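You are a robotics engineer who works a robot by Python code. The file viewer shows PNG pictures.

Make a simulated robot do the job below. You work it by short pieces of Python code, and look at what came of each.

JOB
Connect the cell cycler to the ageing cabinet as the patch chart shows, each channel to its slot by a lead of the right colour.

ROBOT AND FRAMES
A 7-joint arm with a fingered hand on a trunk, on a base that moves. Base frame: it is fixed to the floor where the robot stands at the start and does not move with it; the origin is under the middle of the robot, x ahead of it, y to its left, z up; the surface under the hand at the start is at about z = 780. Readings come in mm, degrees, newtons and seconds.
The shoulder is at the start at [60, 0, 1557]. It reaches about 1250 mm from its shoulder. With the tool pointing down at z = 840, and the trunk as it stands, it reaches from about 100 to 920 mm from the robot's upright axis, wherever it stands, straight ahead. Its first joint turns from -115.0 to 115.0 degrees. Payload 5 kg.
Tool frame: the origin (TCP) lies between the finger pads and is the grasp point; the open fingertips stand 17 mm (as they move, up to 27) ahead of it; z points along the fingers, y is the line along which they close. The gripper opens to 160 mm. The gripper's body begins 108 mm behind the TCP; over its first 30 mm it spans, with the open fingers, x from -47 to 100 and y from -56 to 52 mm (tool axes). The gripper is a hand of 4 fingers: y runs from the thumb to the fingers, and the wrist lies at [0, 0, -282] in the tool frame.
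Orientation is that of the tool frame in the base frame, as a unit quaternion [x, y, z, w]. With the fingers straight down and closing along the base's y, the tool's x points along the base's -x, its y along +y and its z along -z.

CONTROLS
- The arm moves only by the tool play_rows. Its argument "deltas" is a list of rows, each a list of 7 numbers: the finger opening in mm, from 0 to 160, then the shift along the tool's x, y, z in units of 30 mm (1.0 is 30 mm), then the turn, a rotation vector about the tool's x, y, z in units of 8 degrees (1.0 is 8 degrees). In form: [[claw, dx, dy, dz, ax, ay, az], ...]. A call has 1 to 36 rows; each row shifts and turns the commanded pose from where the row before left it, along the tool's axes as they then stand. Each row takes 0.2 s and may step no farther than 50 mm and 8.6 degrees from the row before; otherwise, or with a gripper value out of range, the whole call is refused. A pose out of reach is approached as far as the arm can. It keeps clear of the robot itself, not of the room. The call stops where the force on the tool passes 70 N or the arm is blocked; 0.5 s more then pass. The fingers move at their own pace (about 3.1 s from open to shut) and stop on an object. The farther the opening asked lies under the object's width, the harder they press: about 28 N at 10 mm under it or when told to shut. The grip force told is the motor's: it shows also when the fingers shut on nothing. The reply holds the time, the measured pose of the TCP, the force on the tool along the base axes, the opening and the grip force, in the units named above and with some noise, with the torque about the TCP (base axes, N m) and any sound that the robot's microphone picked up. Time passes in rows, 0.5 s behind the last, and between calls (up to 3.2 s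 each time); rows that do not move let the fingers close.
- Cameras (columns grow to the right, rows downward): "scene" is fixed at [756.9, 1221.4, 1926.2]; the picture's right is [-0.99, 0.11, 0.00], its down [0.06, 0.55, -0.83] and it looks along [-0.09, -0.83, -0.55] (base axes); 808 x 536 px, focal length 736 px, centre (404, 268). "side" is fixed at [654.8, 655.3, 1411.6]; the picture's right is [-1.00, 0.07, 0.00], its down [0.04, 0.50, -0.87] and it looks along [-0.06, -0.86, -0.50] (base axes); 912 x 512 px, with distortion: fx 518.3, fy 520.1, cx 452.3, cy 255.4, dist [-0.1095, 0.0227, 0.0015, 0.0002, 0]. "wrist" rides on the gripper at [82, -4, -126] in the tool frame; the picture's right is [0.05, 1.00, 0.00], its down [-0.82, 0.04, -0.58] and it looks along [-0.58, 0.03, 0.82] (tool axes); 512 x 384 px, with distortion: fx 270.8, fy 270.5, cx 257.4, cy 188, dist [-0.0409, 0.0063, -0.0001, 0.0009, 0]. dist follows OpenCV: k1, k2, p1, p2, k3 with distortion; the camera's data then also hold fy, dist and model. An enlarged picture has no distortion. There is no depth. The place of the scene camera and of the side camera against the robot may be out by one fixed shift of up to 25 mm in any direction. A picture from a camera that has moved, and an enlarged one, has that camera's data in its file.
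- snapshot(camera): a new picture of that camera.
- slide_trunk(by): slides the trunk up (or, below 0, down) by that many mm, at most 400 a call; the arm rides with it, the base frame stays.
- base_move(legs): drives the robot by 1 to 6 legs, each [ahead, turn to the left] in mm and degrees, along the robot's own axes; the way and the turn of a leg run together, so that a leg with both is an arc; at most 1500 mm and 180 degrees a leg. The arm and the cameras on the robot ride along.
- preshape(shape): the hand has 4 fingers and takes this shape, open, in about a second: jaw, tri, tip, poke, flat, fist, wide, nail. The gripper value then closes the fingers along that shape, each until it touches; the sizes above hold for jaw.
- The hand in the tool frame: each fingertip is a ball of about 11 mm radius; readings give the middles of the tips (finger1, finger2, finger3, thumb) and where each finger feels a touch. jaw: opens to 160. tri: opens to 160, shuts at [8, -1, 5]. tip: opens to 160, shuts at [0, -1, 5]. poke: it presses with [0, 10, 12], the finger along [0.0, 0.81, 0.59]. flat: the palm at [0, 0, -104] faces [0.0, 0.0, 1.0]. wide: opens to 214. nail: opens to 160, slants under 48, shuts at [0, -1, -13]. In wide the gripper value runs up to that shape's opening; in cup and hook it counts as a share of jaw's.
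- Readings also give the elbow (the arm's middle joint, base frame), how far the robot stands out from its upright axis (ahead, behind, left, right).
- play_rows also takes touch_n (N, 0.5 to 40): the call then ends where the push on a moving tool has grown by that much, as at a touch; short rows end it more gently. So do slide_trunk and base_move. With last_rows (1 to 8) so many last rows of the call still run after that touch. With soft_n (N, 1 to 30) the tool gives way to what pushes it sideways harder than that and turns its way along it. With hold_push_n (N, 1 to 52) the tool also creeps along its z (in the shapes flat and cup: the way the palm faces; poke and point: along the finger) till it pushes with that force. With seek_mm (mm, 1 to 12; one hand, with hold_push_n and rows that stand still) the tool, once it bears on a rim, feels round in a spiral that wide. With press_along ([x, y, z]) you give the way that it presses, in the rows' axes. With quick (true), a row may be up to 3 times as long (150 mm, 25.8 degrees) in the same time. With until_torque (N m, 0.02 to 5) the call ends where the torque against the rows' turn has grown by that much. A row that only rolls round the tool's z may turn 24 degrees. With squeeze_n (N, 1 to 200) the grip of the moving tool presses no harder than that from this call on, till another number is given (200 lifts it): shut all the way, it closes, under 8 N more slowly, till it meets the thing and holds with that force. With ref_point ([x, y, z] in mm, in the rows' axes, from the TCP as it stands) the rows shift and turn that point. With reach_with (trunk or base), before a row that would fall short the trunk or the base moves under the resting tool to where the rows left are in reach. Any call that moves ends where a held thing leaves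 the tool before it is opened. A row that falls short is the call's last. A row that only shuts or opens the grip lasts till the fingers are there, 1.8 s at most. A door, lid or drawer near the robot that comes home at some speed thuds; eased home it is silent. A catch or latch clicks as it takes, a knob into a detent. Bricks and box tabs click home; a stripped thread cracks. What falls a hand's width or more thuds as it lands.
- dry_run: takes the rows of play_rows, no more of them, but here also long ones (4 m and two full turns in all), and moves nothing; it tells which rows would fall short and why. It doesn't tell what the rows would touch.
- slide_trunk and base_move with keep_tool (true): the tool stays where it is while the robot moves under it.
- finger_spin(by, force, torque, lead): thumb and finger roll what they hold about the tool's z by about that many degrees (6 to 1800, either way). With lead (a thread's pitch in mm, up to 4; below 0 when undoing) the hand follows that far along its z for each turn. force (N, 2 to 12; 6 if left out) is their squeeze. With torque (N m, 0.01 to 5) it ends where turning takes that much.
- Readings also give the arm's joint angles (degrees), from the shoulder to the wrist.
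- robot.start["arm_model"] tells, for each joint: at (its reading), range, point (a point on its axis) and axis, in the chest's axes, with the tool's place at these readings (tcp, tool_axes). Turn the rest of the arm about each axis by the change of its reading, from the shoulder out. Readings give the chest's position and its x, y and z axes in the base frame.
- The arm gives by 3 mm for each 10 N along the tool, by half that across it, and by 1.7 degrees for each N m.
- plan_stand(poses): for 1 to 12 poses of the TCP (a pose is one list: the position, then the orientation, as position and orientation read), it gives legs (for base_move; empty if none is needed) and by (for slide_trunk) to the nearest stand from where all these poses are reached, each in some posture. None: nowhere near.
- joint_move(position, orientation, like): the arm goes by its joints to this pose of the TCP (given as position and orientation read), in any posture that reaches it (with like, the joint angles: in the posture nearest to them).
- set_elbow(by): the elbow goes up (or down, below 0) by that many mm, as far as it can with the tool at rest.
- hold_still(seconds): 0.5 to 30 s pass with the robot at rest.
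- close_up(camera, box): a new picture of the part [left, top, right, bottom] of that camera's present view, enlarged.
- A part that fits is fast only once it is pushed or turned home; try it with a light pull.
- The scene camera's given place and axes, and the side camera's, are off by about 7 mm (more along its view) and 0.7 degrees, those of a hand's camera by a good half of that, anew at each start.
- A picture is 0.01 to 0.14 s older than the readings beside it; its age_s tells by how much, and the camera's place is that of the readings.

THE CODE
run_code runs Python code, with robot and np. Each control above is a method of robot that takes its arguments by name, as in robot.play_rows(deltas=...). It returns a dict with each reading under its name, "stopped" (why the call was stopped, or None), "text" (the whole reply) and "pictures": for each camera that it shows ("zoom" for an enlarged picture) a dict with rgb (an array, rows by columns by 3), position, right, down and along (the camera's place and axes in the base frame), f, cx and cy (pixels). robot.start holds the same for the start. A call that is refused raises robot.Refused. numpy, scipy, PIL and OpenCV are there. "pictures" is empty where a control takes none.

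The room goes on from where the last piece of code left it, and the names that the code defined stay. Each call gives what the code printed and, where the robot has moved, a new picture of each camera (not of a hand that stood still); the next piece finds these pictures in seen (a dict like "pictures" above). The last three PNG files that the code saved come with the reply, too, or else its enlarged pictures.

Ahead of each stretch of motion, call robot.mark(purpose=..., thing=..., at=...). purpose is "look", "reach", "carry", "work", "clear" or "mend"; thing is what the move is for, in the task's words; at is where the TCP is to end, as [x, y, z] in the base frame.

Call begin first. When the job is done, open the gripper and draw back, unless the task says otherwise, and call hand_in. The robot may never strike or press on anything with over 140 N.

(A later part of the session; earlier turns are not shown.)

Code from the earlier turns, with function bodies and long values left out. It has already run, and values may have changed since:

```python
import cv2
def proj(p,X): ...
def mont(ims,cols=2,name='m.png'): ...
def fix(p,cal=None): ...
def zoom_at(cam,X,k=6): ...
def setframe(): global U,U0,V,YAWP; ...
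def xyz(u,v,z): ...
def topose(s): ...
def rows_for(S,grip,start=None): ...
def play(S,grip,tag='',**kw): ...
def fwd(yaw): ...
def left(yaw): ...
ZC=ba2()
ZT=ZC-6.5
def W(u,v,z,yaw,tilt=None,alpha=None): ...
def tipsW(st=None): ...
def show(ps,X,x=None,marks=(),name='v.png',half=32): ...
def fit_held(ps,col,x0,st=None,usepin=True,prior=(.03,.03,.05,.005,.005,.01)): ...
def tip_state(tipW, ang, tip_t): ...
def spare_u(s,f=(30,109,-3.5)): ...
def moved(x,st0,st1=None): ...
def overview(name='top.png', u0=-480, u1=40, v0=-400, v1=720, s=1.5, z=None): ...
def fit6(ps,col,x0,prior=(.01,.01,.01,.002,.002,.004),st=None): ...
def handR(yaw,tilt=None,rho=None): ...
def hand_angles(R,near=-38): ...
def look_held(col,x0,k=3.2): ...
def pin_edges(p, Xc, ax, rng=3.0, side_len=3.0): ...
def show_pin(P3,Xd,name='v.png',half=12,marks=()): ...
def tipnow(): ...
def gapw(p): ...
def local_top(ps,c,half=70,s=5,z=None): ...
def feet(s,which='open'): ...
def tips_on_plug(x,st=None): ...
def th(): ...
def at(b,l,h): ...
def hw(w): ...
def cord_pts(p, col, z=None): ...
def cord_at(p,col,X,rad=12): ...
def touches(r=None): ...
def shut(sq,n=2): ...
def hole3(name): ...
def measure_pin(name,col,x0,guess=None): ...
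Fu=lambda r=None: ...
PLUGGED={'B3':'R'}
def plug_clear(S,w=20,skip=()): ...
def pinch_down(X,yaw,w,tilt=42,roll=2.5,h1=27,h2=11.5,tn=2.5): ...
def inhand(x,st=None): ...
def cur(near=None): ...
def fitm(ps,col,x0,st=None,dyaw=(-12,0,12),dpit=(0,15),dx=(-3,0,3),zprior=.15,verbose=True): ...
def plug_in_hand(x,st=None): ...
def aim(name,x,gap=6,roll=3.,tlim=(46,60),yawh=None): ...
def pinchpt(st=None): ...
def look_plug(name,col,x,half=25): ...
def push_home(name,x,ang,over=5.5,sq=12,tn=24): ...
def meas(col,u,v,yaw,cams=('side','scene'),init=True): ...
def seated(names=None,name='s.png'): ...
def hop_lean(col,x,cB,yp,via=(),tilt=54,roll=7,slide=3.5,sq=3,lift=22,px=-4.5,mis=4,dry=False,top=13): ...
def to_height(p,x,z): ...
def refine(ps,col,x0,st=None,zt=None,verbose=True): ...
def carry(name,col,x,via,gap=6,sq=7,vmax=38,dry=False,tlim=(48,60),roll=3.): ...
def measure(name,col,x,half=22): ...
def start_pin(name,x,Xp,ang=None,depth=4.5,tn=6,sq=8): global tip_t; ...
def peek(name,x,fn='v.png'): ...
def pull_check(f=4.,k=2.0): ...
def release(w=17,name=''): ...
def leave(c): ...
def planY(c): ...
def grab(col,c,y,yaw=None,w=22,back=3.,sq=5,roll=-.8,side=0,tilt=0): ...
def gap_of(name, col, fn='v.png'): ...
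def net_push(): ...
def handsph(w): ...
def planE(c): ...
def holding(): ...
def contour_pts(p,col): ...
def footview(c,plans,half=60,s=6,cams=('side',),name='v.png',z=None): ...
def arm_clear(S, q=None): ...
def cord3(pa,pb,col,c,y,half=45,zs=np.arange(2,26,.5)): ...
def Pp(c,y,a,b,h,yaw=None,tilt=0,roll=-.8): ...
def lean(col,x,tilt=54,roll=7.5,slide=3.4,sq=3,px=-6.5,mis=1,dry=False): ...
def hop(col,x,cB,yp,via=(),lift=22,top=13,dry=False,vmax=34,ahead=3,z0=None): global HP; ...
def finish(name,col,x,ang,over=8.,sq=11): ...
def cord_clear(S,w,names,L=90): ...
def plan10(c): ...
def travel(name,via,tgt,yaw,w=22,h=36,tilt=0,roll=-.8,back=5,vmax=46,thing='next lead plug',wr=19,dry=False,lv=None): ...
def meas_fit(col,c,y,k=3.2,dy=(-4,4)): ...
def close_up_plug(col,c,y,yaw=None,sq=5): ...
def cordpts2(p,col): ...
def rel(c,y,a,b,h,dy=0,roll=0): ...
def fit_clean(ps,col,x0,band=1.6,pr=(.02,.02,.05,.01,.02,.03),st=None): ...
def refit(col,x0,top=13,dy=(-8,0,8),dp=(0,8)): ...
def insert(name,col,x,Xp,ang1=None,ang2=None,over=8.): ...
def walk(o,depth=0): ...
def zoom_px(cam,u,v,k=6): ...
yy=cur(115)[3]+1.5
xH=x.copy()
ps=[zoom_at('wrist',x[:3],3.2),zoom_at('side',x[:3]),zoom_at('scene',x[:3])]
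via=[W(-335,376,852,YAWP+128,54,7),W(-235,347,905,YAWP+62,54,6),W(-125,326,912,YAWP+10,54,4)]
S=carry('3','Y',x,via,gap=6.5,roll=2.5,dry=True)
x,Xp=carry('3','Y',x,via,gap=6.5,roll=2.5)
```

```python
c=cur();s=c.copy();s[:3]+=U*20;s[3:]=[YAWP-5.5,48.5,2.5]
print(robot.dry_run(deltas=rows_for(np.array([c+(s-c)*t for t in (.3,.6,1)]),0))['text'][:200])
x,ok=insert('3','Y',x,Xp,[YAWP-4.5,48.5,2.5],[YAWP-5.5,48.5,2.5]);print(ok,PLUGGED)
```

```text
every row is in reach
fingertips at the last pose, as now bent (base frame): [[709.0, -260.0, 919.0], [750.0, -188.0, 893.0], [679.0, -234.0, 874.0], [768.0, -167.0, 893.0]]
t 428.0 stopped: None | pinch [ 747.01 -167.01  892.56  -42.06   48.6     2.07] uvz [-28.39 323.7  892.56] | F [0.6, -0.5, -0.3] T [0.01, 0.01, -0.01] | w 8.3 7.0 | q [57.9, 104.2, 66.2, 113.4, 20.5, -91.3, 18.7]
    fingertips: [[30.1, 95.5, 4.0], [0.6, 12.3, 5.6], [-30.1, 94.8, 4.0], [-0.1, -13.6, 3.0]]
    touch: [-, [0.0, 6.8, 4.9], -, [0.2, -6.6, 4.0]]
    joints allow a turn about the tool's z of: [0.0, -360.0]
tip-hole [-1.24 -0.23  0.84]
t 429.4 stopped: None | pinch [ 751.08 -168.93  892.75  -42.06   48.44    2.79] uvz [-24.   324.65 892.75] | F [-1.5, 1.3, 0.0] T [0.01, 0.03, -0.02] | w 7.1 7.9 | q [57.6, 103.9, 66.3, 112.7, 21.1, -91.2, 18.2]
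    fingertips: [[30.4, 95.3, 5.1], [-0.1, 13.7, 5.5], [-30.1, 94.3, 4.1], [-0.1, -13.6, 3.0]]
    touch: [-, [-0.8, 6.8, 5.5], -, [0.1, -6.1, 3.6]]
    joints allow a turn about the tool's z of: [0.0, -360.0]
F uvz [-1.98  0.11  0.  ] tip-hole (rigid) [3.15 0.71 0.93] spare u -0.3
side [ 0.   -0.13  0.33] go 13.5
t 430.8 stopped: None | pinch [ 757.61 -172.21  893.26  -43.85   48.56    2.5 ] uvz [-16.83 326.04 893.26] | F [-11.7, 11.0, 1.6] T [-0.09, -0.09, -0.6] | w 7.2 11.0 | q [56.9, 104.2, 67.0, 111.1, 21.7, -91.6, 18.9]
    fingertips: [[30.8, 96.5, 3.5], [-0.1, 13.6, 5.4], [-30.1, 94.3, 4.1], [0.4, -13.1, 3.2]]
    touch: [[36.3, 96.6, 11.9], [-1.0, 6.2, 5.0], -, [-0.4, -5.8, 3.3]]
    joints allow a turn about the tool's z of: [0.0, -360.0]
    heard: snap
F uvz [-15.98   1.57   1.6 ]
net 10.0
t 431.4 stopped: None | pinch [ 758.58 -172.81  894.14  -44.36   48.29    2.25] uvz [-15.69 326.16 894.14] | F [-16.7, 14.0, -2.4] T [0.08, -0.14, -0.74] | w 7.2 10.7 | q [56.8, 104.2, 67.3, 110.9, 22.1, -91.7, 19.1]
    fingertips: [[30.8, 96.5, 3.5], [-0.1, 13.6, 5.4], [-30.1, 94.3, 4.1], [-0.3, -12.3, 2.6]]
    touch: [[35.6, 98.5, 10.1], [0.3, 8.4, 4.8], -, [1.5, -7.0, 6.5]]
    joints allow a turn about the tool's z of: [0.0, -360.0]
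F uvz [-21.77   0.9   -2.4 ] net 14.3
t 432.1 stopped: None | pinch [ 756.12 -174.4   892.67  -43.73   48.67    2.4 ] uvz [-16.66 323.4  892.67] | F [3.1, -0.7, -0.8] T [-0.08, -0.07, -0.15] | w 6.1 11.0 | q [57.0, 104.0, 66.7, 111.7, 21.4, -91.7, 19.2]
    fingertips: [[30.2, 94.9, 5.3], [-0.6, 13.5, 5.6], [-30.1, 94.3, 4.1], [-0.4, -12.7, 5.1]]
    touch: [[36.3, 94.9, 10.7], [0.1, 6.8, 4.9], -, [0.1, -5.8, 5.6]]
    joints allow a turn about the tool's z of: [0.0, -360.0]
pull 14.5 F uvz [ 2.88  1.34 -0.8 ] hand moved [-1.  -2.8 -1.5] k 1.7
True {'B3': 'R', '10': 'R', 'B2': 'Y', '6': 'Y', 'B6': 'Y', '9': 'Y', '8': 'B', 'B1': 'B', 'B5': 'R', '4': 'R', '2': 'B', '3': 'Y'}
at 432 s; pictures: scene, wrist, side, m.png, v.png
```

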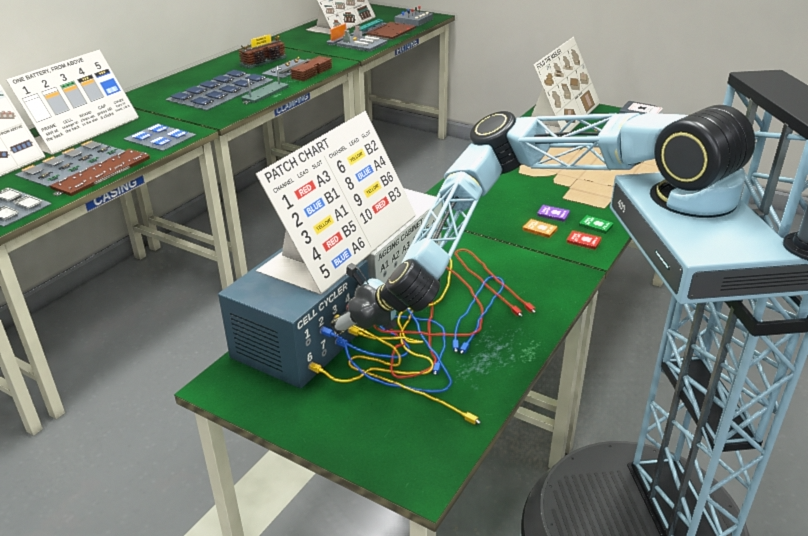

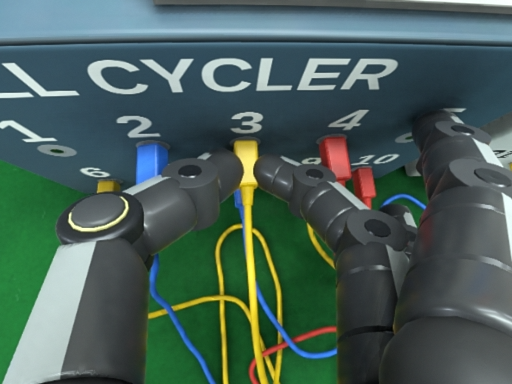

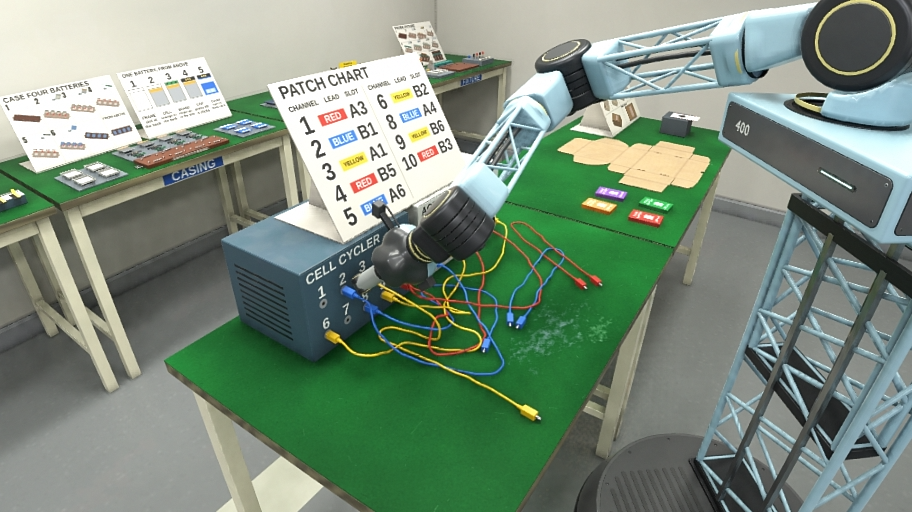

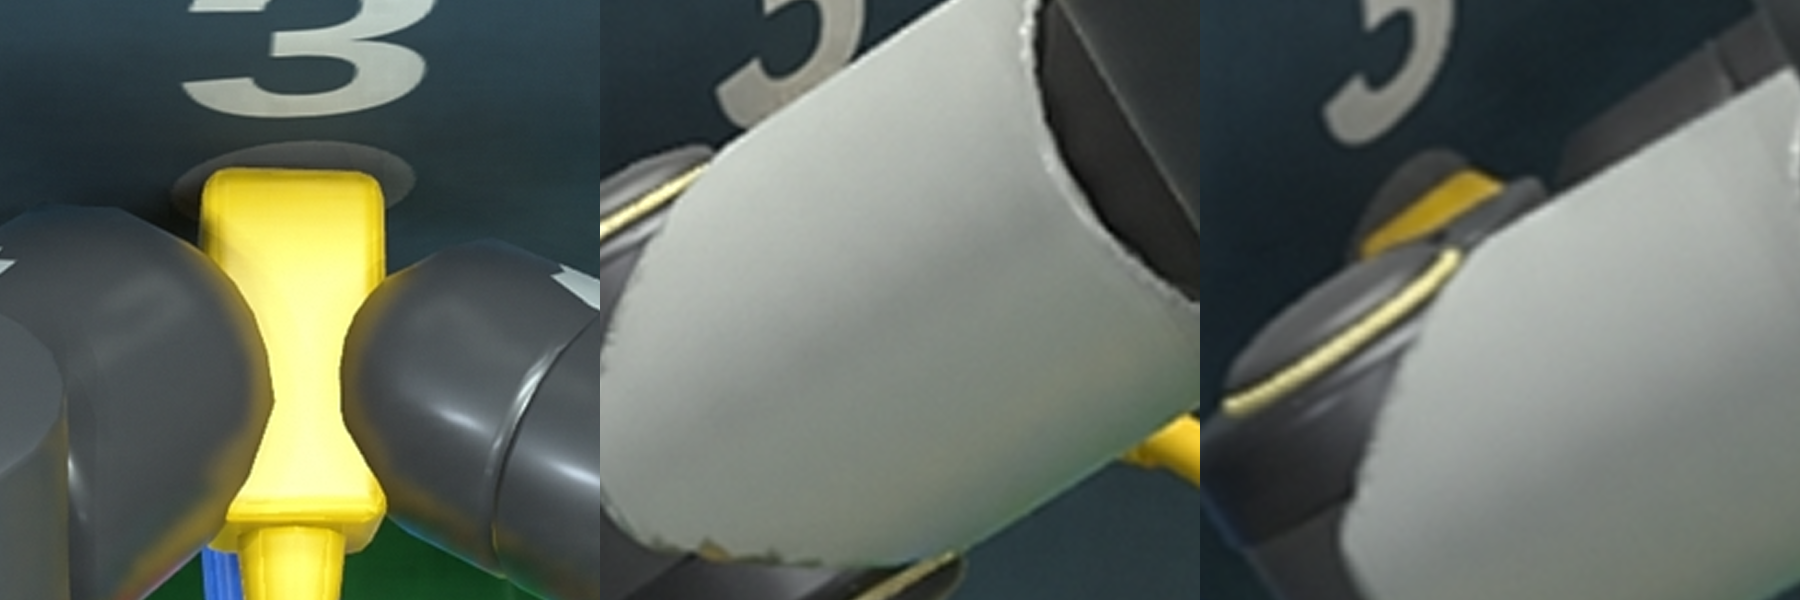

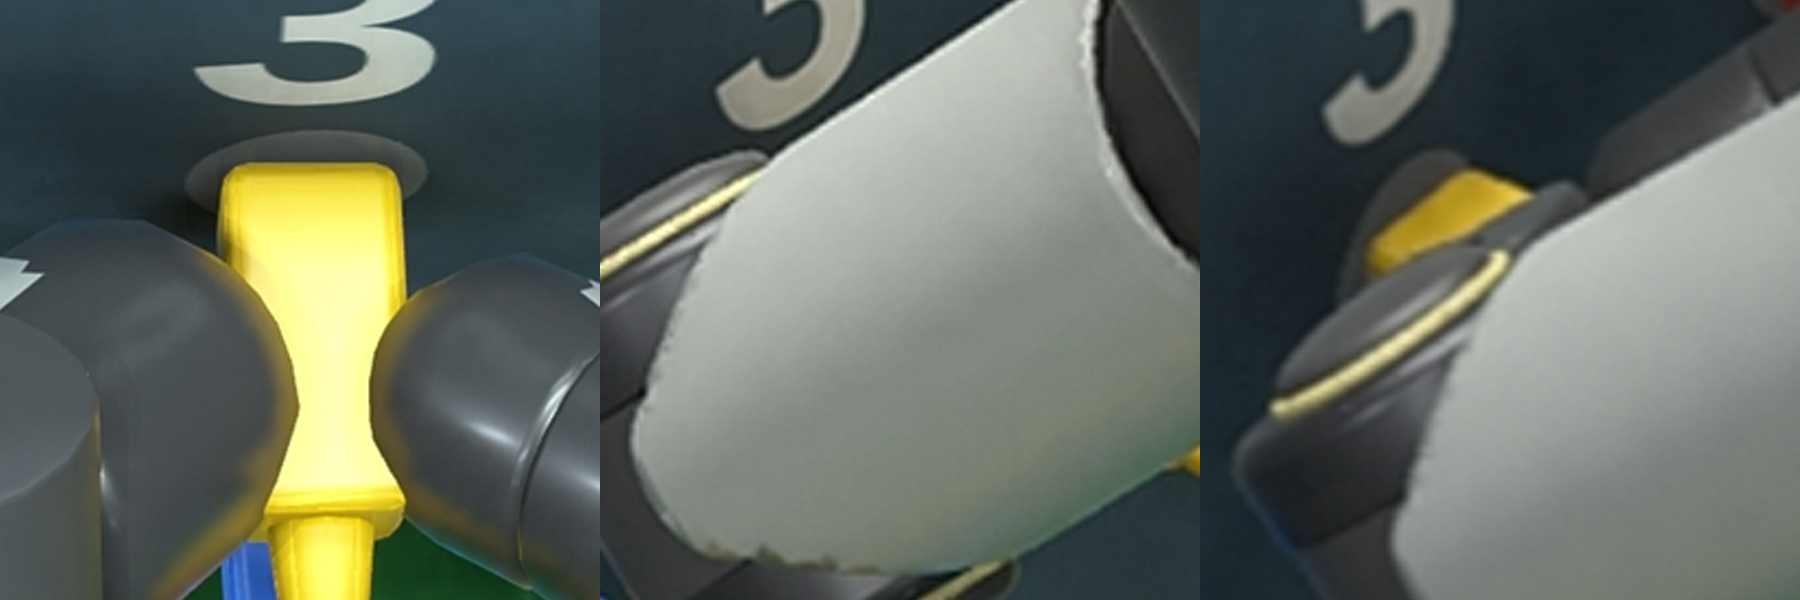

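```python
overview()
cB3a,yB3a,i1=meas('B',-229,153,115,init=False)
cB3b,yB3b,i2=meas('B',-254,154,92,init=False)
cB2b,yB2b,i3=meas('B',-232,250,107,init=False)
mont(i1+i2+i3,6,'m.png')
ps=[zoom_at('side',xyz(-230,150,ZC),6),zoom_at('scene',xyz(-230,150,ZC),6)]
show(ps,xyz(-230,130,ZC),None,half=80,name='v.png')
```

```text
plug [ 483.77 -174.92  787.08] 82.2 res 0.11 uvz [-232.08  156.75  787.08]
   rel yaw 119.8
plug [ 464.17 -162.82  787.08] 58.2 res 0.08 uvz [-254.98  154.36  787.08]
   rel yaw 95.8
plug [ 540.7  -101.16  787.08] 67.7 res 0.28 uvz [-232.01  249.92  787.08]
   rel yaw 105.3
at 432 s; pictures: top.png, v.png
```

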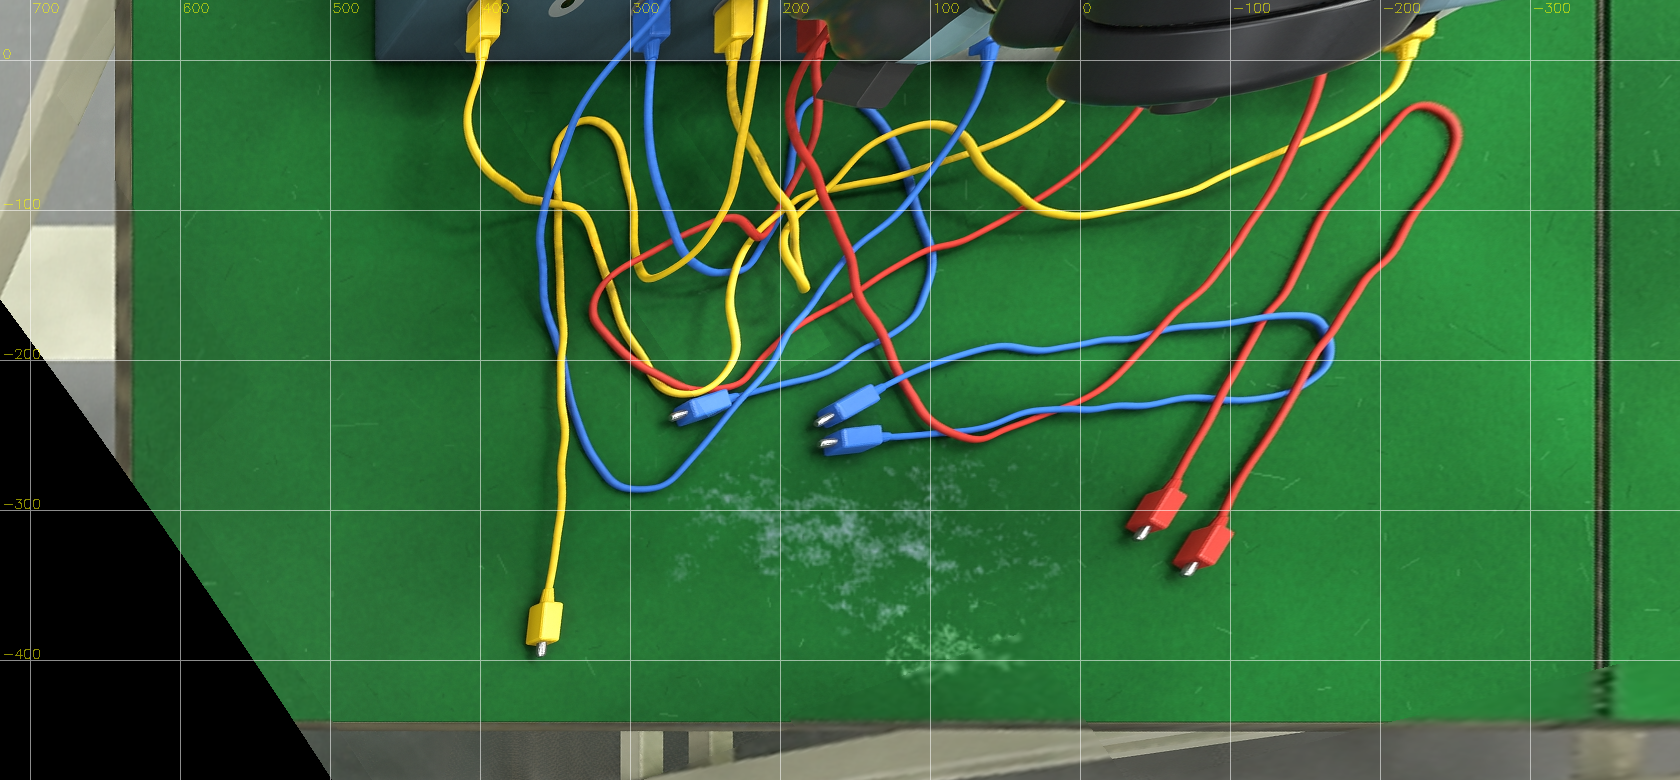

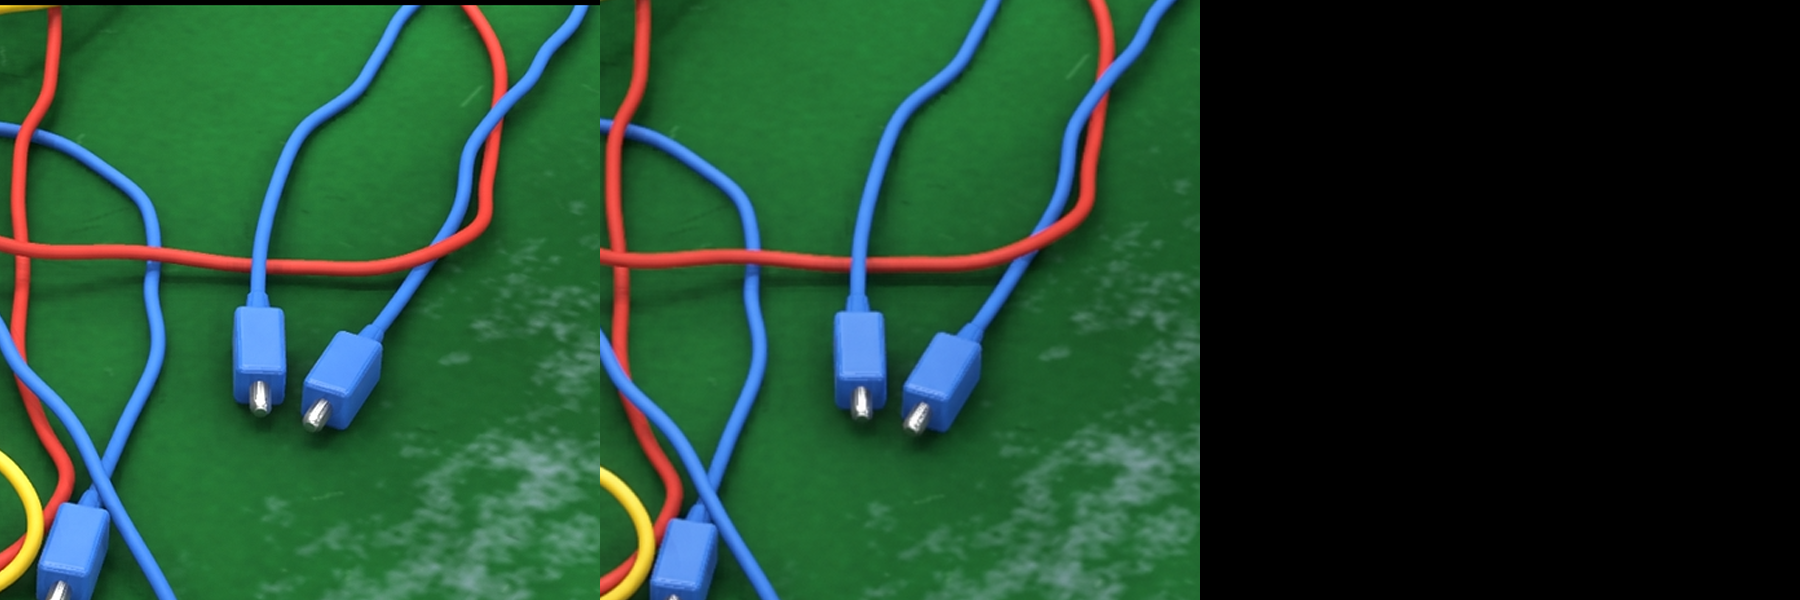

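```python
def footview2(c,plans,half=110,s=4,cams=('side',),name='v.png',z=None,k=3):
    ps=[zoom_at(cm,c,k) for cm in cams];outs=[]
    z=ZT+3 if z is None else z
    for p in ps:
        n=int(2*half*s);UU,VV=np.meshgrid(half-(np.arange(n)+.5)/s,half-(np.arange(n)+.5)/s,indexing='ij')
        P=np.r_[c[:2],z]+UU.reshape(-1,1)*U+VV.reshape(-1,1)*V;uv=proj(fix(p),P).astype(np.float32)
        im=cv2.remap(p['rgb'],uv[:,0].reshape(n,n),uv[:,1].reshape(n,n),cv2.INTER_CUBIC)
        px_=lambda X:(int((half-(X-c)@V)*s),int((half-(X-c)@U)*s))
        for st_,w in plans:
            pp,R=topose(st_)
            for t_,colr in (([0,w/2+9.5,5],(255,255,255)),([0,-w/2-11.5,5],(255,0,255)),([30,104,0],(0,255,255)),([-30,104,0],(0,255,255))):
                cv2.circle(im,px_(pp+R@np.array(t_,float)),int(11*s),colr,1);cv2.circle(im,px_(pp+R@np.array(t_,float)),3,colr,-1)
        outs.append(im)
    mont(outs,len(outs),name)
footview2(xyz(-185,190,ZT),[(Pp(cB3a,yB3a,-21,-4,15),19),(Pp(cB3a,yB3a,-5.5,-1,15),19)],cams=('side','scene'),k=4)
ps=[zoom_at('side',xyz(-190,-90,ZC),6),zoom_at('side',xyz(-130,210,ZC+20),5)]
mont([p['rgb'] for p in ps],2,'m.png')
```

```text
at 432 s; pictures: v.png, m.png
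```

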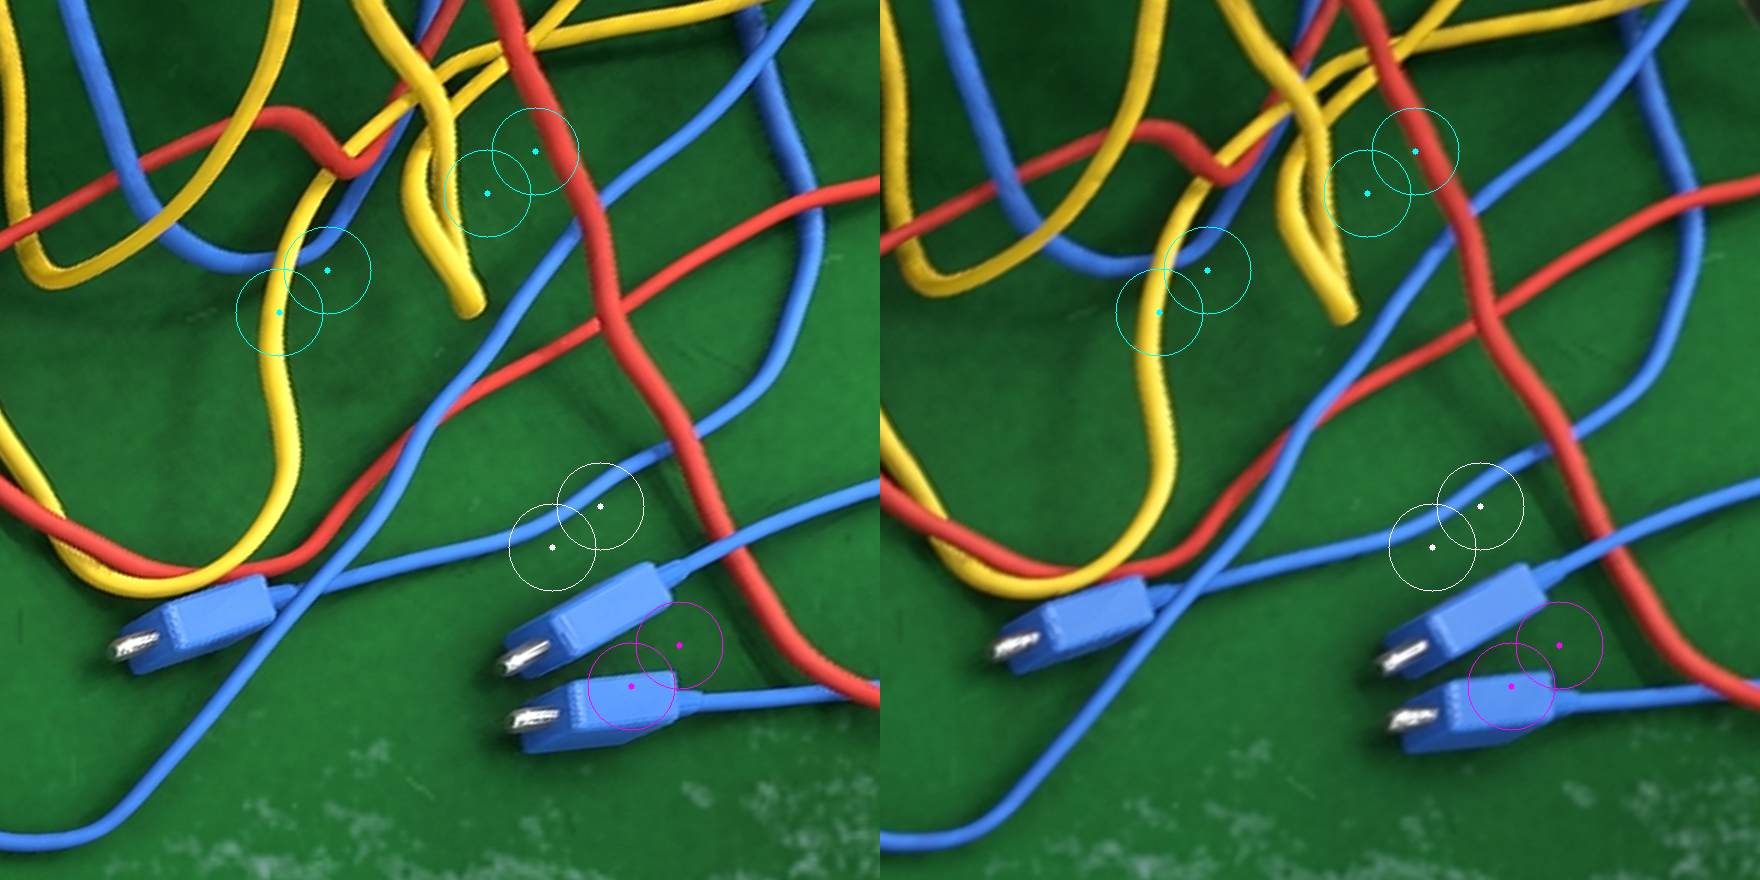

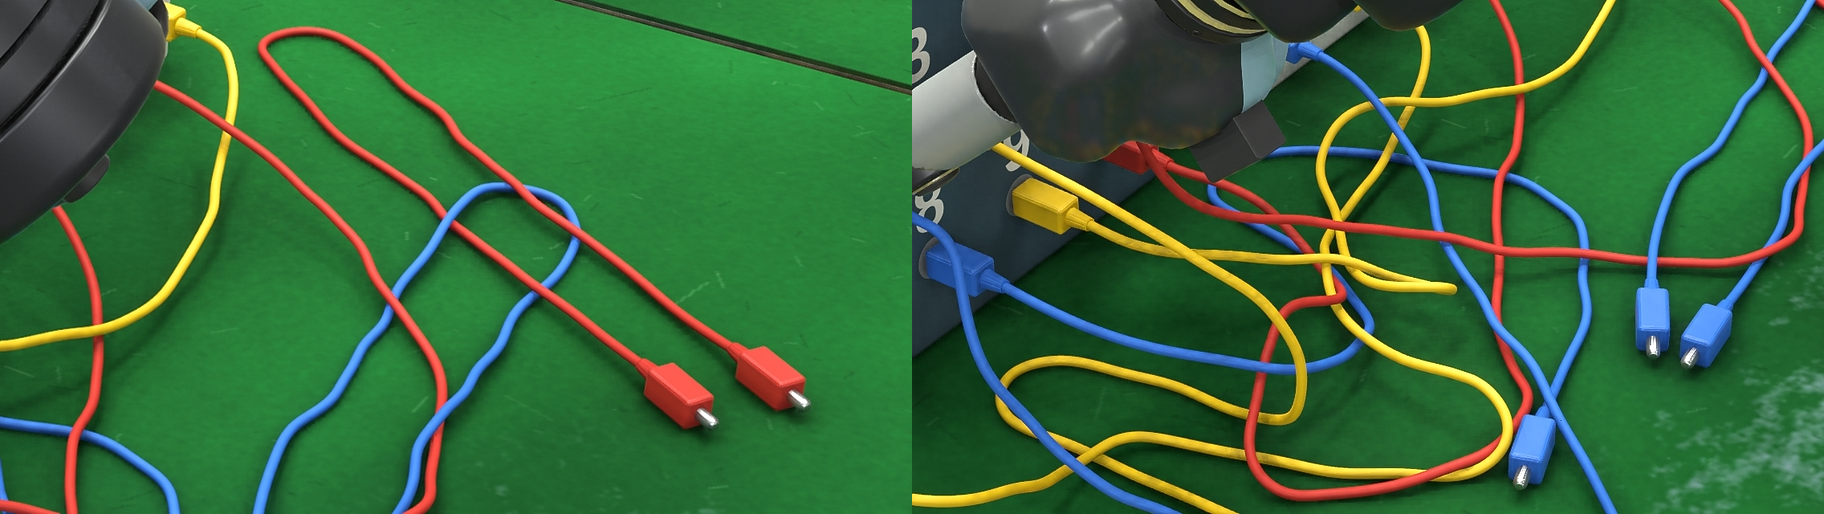

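```python
via=[W(-115,302,950,YAWP+18,36,2),W(-205,205,925,YAWP+82,12,0),W(-221,140,865,YAWP+117,2,-.8)]
S=travel('3',via,cB3a-left(yB3a)*1,yB3a,w=12,back=23,h=40,wr=18,dry=True)
print(cord_clear(S,14,['2','4','3']))
r=travel('3',via,cB3a-left(yB3a)*1,yB3a,w=12,back=23,h=40,wr=18,thing='blue lead plug for channel 5')
seated(['3','2','4'])
xx,p=meas_fit('B',cB3a,yB3a);show([p,zoom_at('side',cB3a),zoom_at('scene',cB3a)],cB3a-fwd(yB3a)*10,xx,half=50)
```

```text
21 [ 2.85 33.57 27.07] plugged [ 31.  53.  69.  79.  88.  96. 105. 109. 104.  99.  93.  87.  81.  78.  78.  79.  83.  86.  70.  66.]
every row is in reach
fingertips at the last pose, as now bent (base frame): [[577.0, -178.0, 820.0], [493.0, -197.0, 820.0], [569.0, -237.0, 821.0], [466.0, -194.0, 822.0]]
[ 4. 28. 43. 55. 64. 68. 73. 77. 82. 79. 75. 72. 68. 65. 64. 63. 65. 69. 75. 84. 91.]
21 [ 2.85 33.57 27.07] plugged [ 31.  53.  69.  79.  88.  96. 105. 109. 104.  99.  93.  87.  81.  78.  78.  79.  83.  86.  70.  66.]
t 433.8 stopped: None | pinch [ 755.04 -170.97  893.16  -43.23   48.51    2.38] uvz [-19.62 325.45 893.16] | F [-0.1, 0.6, 0.0] T [0.0, -0.02, -0.01] | w 18.7 0.0 | q [57.1, 103.9, 66.6, 111.9, 21.6, -91.3, 19.0]
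    fingertips: [[29.7, 118.8, -10.0], [-0.3, 20.2, 6.0], [-29.6, 122.0, -12.9], [0.4, -22.1, 3.2]]
    joints allow a turn about the tool's z of: [0.0, -360.0]
t 438.5 stopped: None | pinch [ 482.14 -197.67  819.1    82.14    0.19   -0.74] uvz [-219.48  137.72  819.1 ] | F [1.0, 0.1, 0.1] T [0.0, -0.02, 0.02] | w 11.9 0.0 | q [66.2, 76.3, 43.2, 123.1, 75.3, -43.9, -115.1]
    fingertips: [[29.8, 125.3, -15.2], [-0.1, 15.7, 6.3], [-29.6, 124.4, -14.1], [0.2, -19.2, 3.0]]
    joints allow a turn about the tool's z of: [250.0, -250.0]
fit6 [-13.21 324.14 889.92] above flat 102.8 yaw,pitch,roll [-0.75  2.24  2.18] [351, 292] 0.045
    3 centre - hole [-13.2   0.2  -0.5]
fit6 [-13.19 376.09 890.05] above flat 103.0 yaw,pitch,roll [  0.24   2.49 -10.75] [374, 304] 0.116
    2 centre - hole [-13.2   0.1  -0.4]
fit6 [-12.81 271.57 890.17] above flat 103.1 yaw,pitch,roll [ 1.64  1.74 -0.14] [343, 290] 0.104
    4 centre - hole [-12.8  -0.3  -0.3]
refined [-232.88  157.72  787.08] above flat 0.0 yaw,pitch,roll [119.8  -4.1   0.8] pin score 1.0
at 438 s; pictures: scene, wrist, side, s.png, v.png
```

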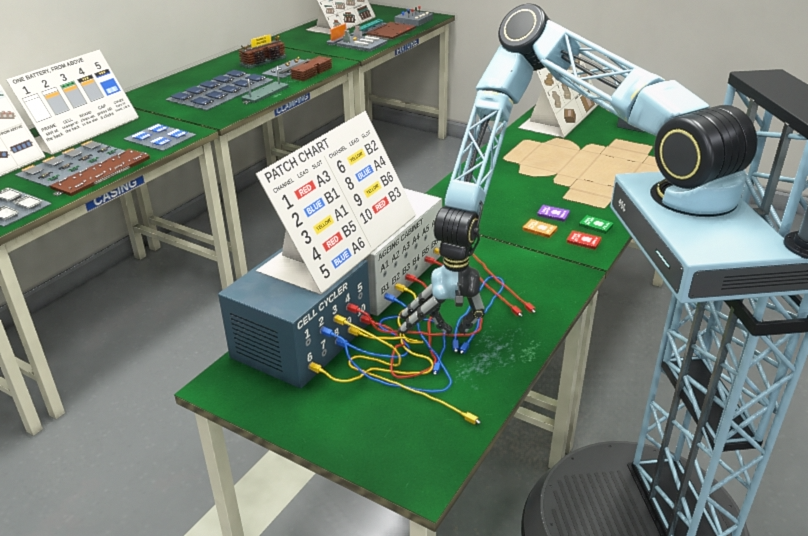

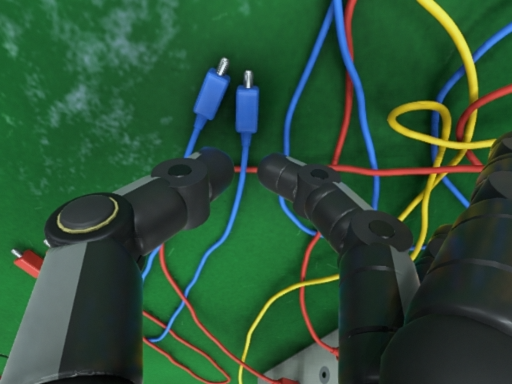

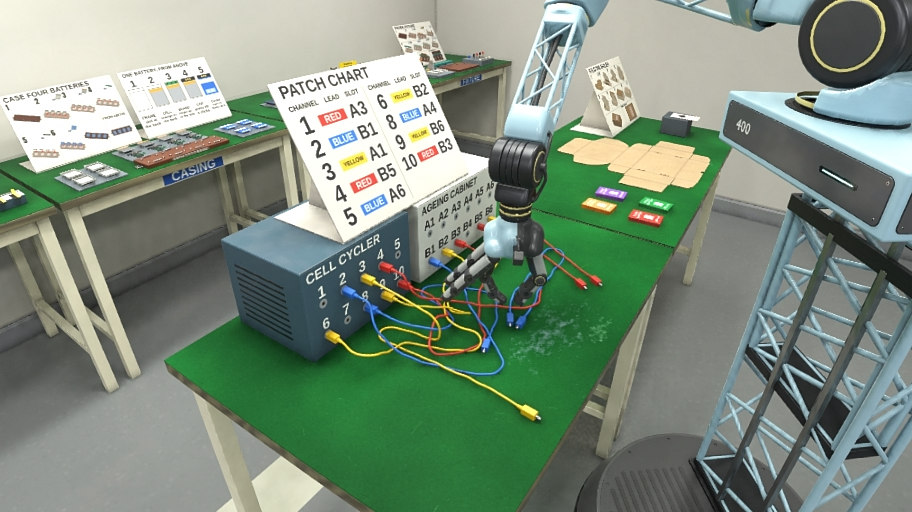

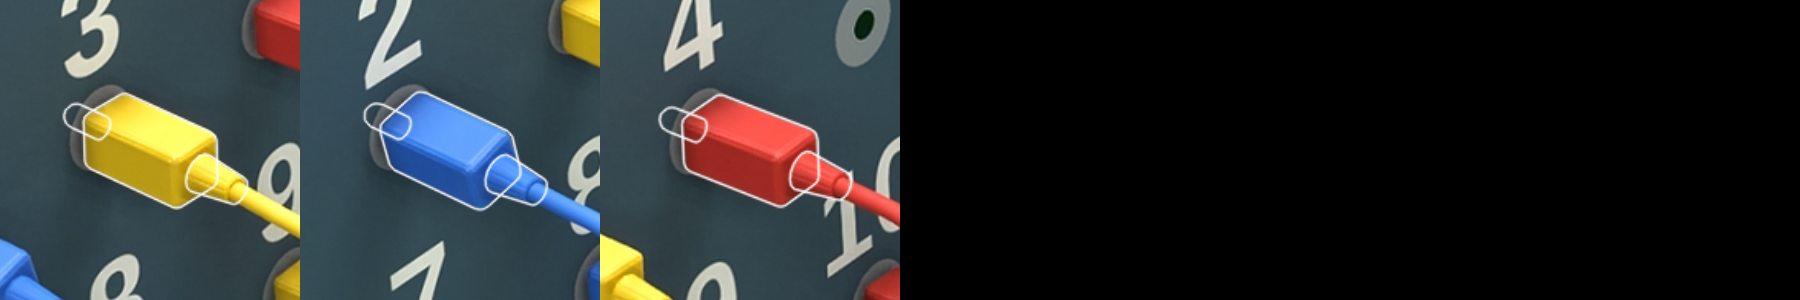

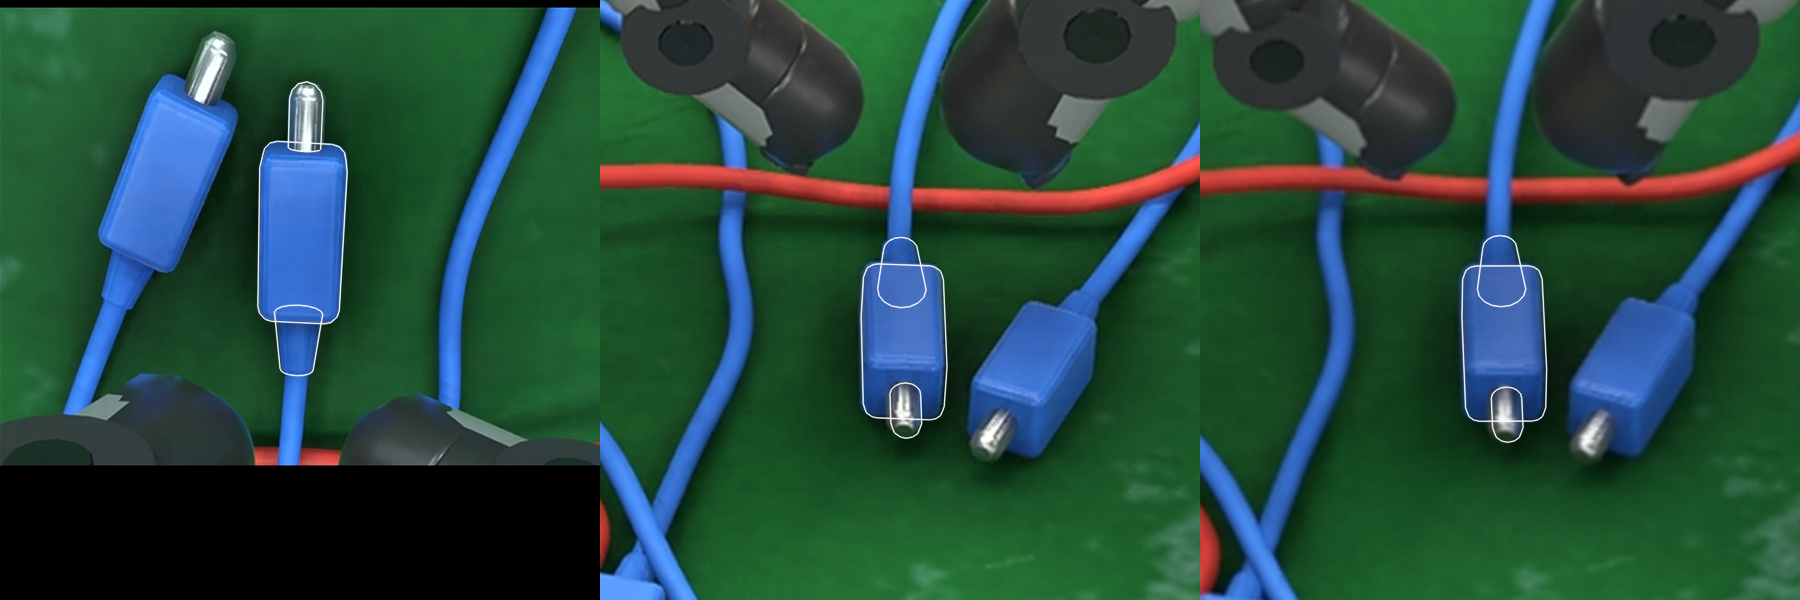

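```python
cB3a=(cB3a+np.r_[xx[:2],ZC])/2
pw=zoom_at('wrist',cB3a-fwd(yB3a)*25,1.8);psd=zoom_at('side',cB3a-fwd(yB3a)*20)
o=cord3(pw,psd,'R',cB3a,yB3a,half=60);print(o[np.argsort(o[:,1])][::3].round(1))
A=cord_pts(pw,'B',ZT+2);L=(A-cB3a)@np.c_[fwd(yB3a),left(yB3a)];L=L[(L[:,1]<-15)&(L[:,1]>-45)&(np.abs(L[:,0])<45)];print(L[np.argsort(L[:,0])][::12].round(1))
print((tipsW()-cB3a)@np.c_[fwd(yB3a),left(yB3a),[0,0,1]])
```

```text
[[ 11.4 -61.    2.    4.5   0. ]
 [ 10.3 -60.9   2.    6.4   0. ]
 [ 12.3 -60.8   2.    2.9   0. ]
 [ 11.3 -60.7   2.    4.7   0. ]
 [ 13.3 -60.5   2.    2.    0. ]
 [ 14.3 -60.3   2.    1.5   1. ]
 [ 14.9 -60.1   2.    1.3   1. ]
 [ 15.6 -59.9   2.    0.8   1. ]
 [ 16.5 -59.7   2.    0.9   1. ]
 [ 17.5 -59.5   2.    0.3   2. ]
 [ 18.4 -59.2   2.    0.5   3. ]
 [ 19.4 -59.    2.    0.4   3. ]
 [ 20.3 -58.4   2.    0.7   2. ]
 [ 21.2 -58.2   2.    0.3   2. ]
 [-30.7 -56.   14.5   0.2   5. ]
 [ 36.7 -54.9   5.    0.6   2. ]
 [ 37.5 -54.4   5.    0.2   3. ]
 [ 38.3 -54.2   5.    0.6   2. ]
 [ 39.1 -53.7   5.    0.1   3. ]
 [ 39.9 -53.5   5.    0.6   2. ]
 [ 40.7 -53.1   5.5   0.3   3. ]
 [ 42.  -52.8   5.5   0.5   3. ]
 [ 41.9 -52.7   5.    0.5   3. ]
 [-42.4  -6.6   5.    0.3   4. ]
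 [-42.4  -6.2   5.    0.4   4. ]
 [-42.8  -5.    4.5   0.5   5. ]
 [-42.9  -3.9   4.5   0.2   5. ]
 [-42.9  -2.7   4.5   0.3   5. ]
 [-42.9   4.9   4.5   0.2   4. ]
 [-42.9   5.3   4.5   0.2   4. ]
 [-42.9   5.7   4.5   0.3   4. ]]
[[-30.3 -28.1]
 [-25.2 -27.1]
 [-21.9 -26.7]
 [-19.4 -26.4]
 [-17.  -26.2]
 [-13.8 -26.2]
 [ -9.2 -26. ]
 [ -4.7 -26.1]
 [ -1.  -26.8]
 [  3.3 -27.6]
 [  7.2 -28.8]
 [ 10.9 -29.7]
 [ 14.9 -31.1]
 [ 18.5 -32.2]
 [ 22.3 -33.3]
 [ 25.7 -34.3]
 [ 29.2 -35.3]
 [ 32.7 -36. ]
 [ 36.1 -36.9]
 [ 39.4 -37.8]]
[[   6.3  -127.16   50.89]
 [ -23.49  -17.28   30.72]
 [ -53.09 -126.22   49.6 ]
 [ -23.19   17.57   34.47]]
at 438 s; pictures: 1563_zoom.png, 1564_zoom.png
```

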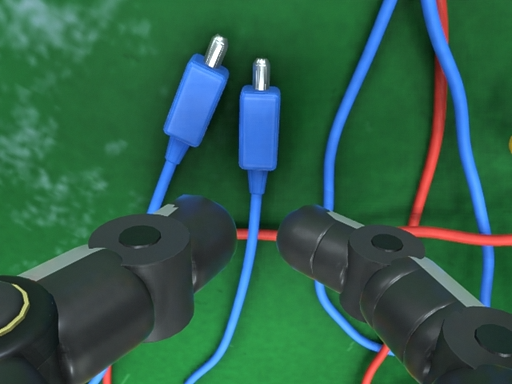

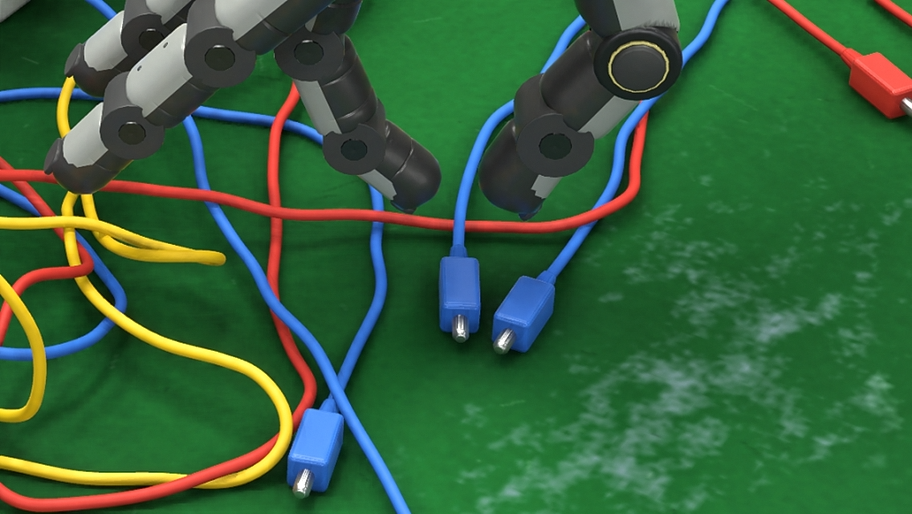

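```python
c,y=cB3a,yB3a
robot.mark(purpose='reach',thing='blue lead plug for channel 5',at=topose(Pp(c,y,-6,0,13))[0].tolist())
S=np.array([Pp(c,y,-22,-.7,31),Pp(c,y,-21,-.7,24),Pp(c,y,-20,-.7,18.5),Pp(c,y,-17.5,-.7,16),Pp(c,y,-13,-.7,15.5),Pp(c,y,-9,-.7,15.5),Pp(c,y,-6.3,-.7,15.2),Pp(c,y,-6.3,-.7,12.5),Pp(c,y,-6.3,-.7,10)])
r=play(S,16,'touch',touch_n=2.5);th()
print((tipsW()-cB3a)@np.c_[fwd(yB3a),left(yB3a),[0,0,1]])
xx,p=meas_fit('B',c,y);show([p,zoom_at('side',c),zoom_at('scene',c)],c,xx,half=40);tips_on_plug(xx)
```

```text
t 441.2 stopped: stopped in row 9: the force on the tool changed by as much as was asked; the commanded pose now lies on the row's line, as far along as the tool got | pinch [ 482.61 -180.72  792.6    81.97   -0.39   -0.95] uvz [-229.45  151.44  792.6 ] | F [1.2, -0.4, 1.1] T [-0.03, 0.02, 0.0] | w 16.8 0.0 | q [64.4, 79.9, 42.3, 121.9, 71.2, -45.4, -111.3]
    fingertips: [[29.8, 125.3, -15.2], [0.3, 18.4, 5.3], [-29.6, 124.4, -14.1], [0.2, -20.6, 4.4]]
    touch: [-, [4.3, 15.5, 18.6], -, [8.1, -25.7, 14.5]]
    joints allow a turn about the tool's z of: [200.0, -260.0]
   tip heights [30.14 11.61 29.46 13.16]
[[  23.   -125.46   23.64]
 [  -6.29  -18.15    5.11]
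 [ -36.4  -124.36   22.96]
 [  -6.26   20.83    6.66]]
refined [-233.73  157.73  787.08] above flat 0.0 yaw,pitch,roll [118.3  -0.6  -0.2] pin score 1.0
finger, thumb in plug frame [ -6.9  -19.19   4.97] [-7.92 19.77  6.64] mid [-7.41  0.29  5.81]
at 441 s; pictures: scene, wrist, side, v.png
```

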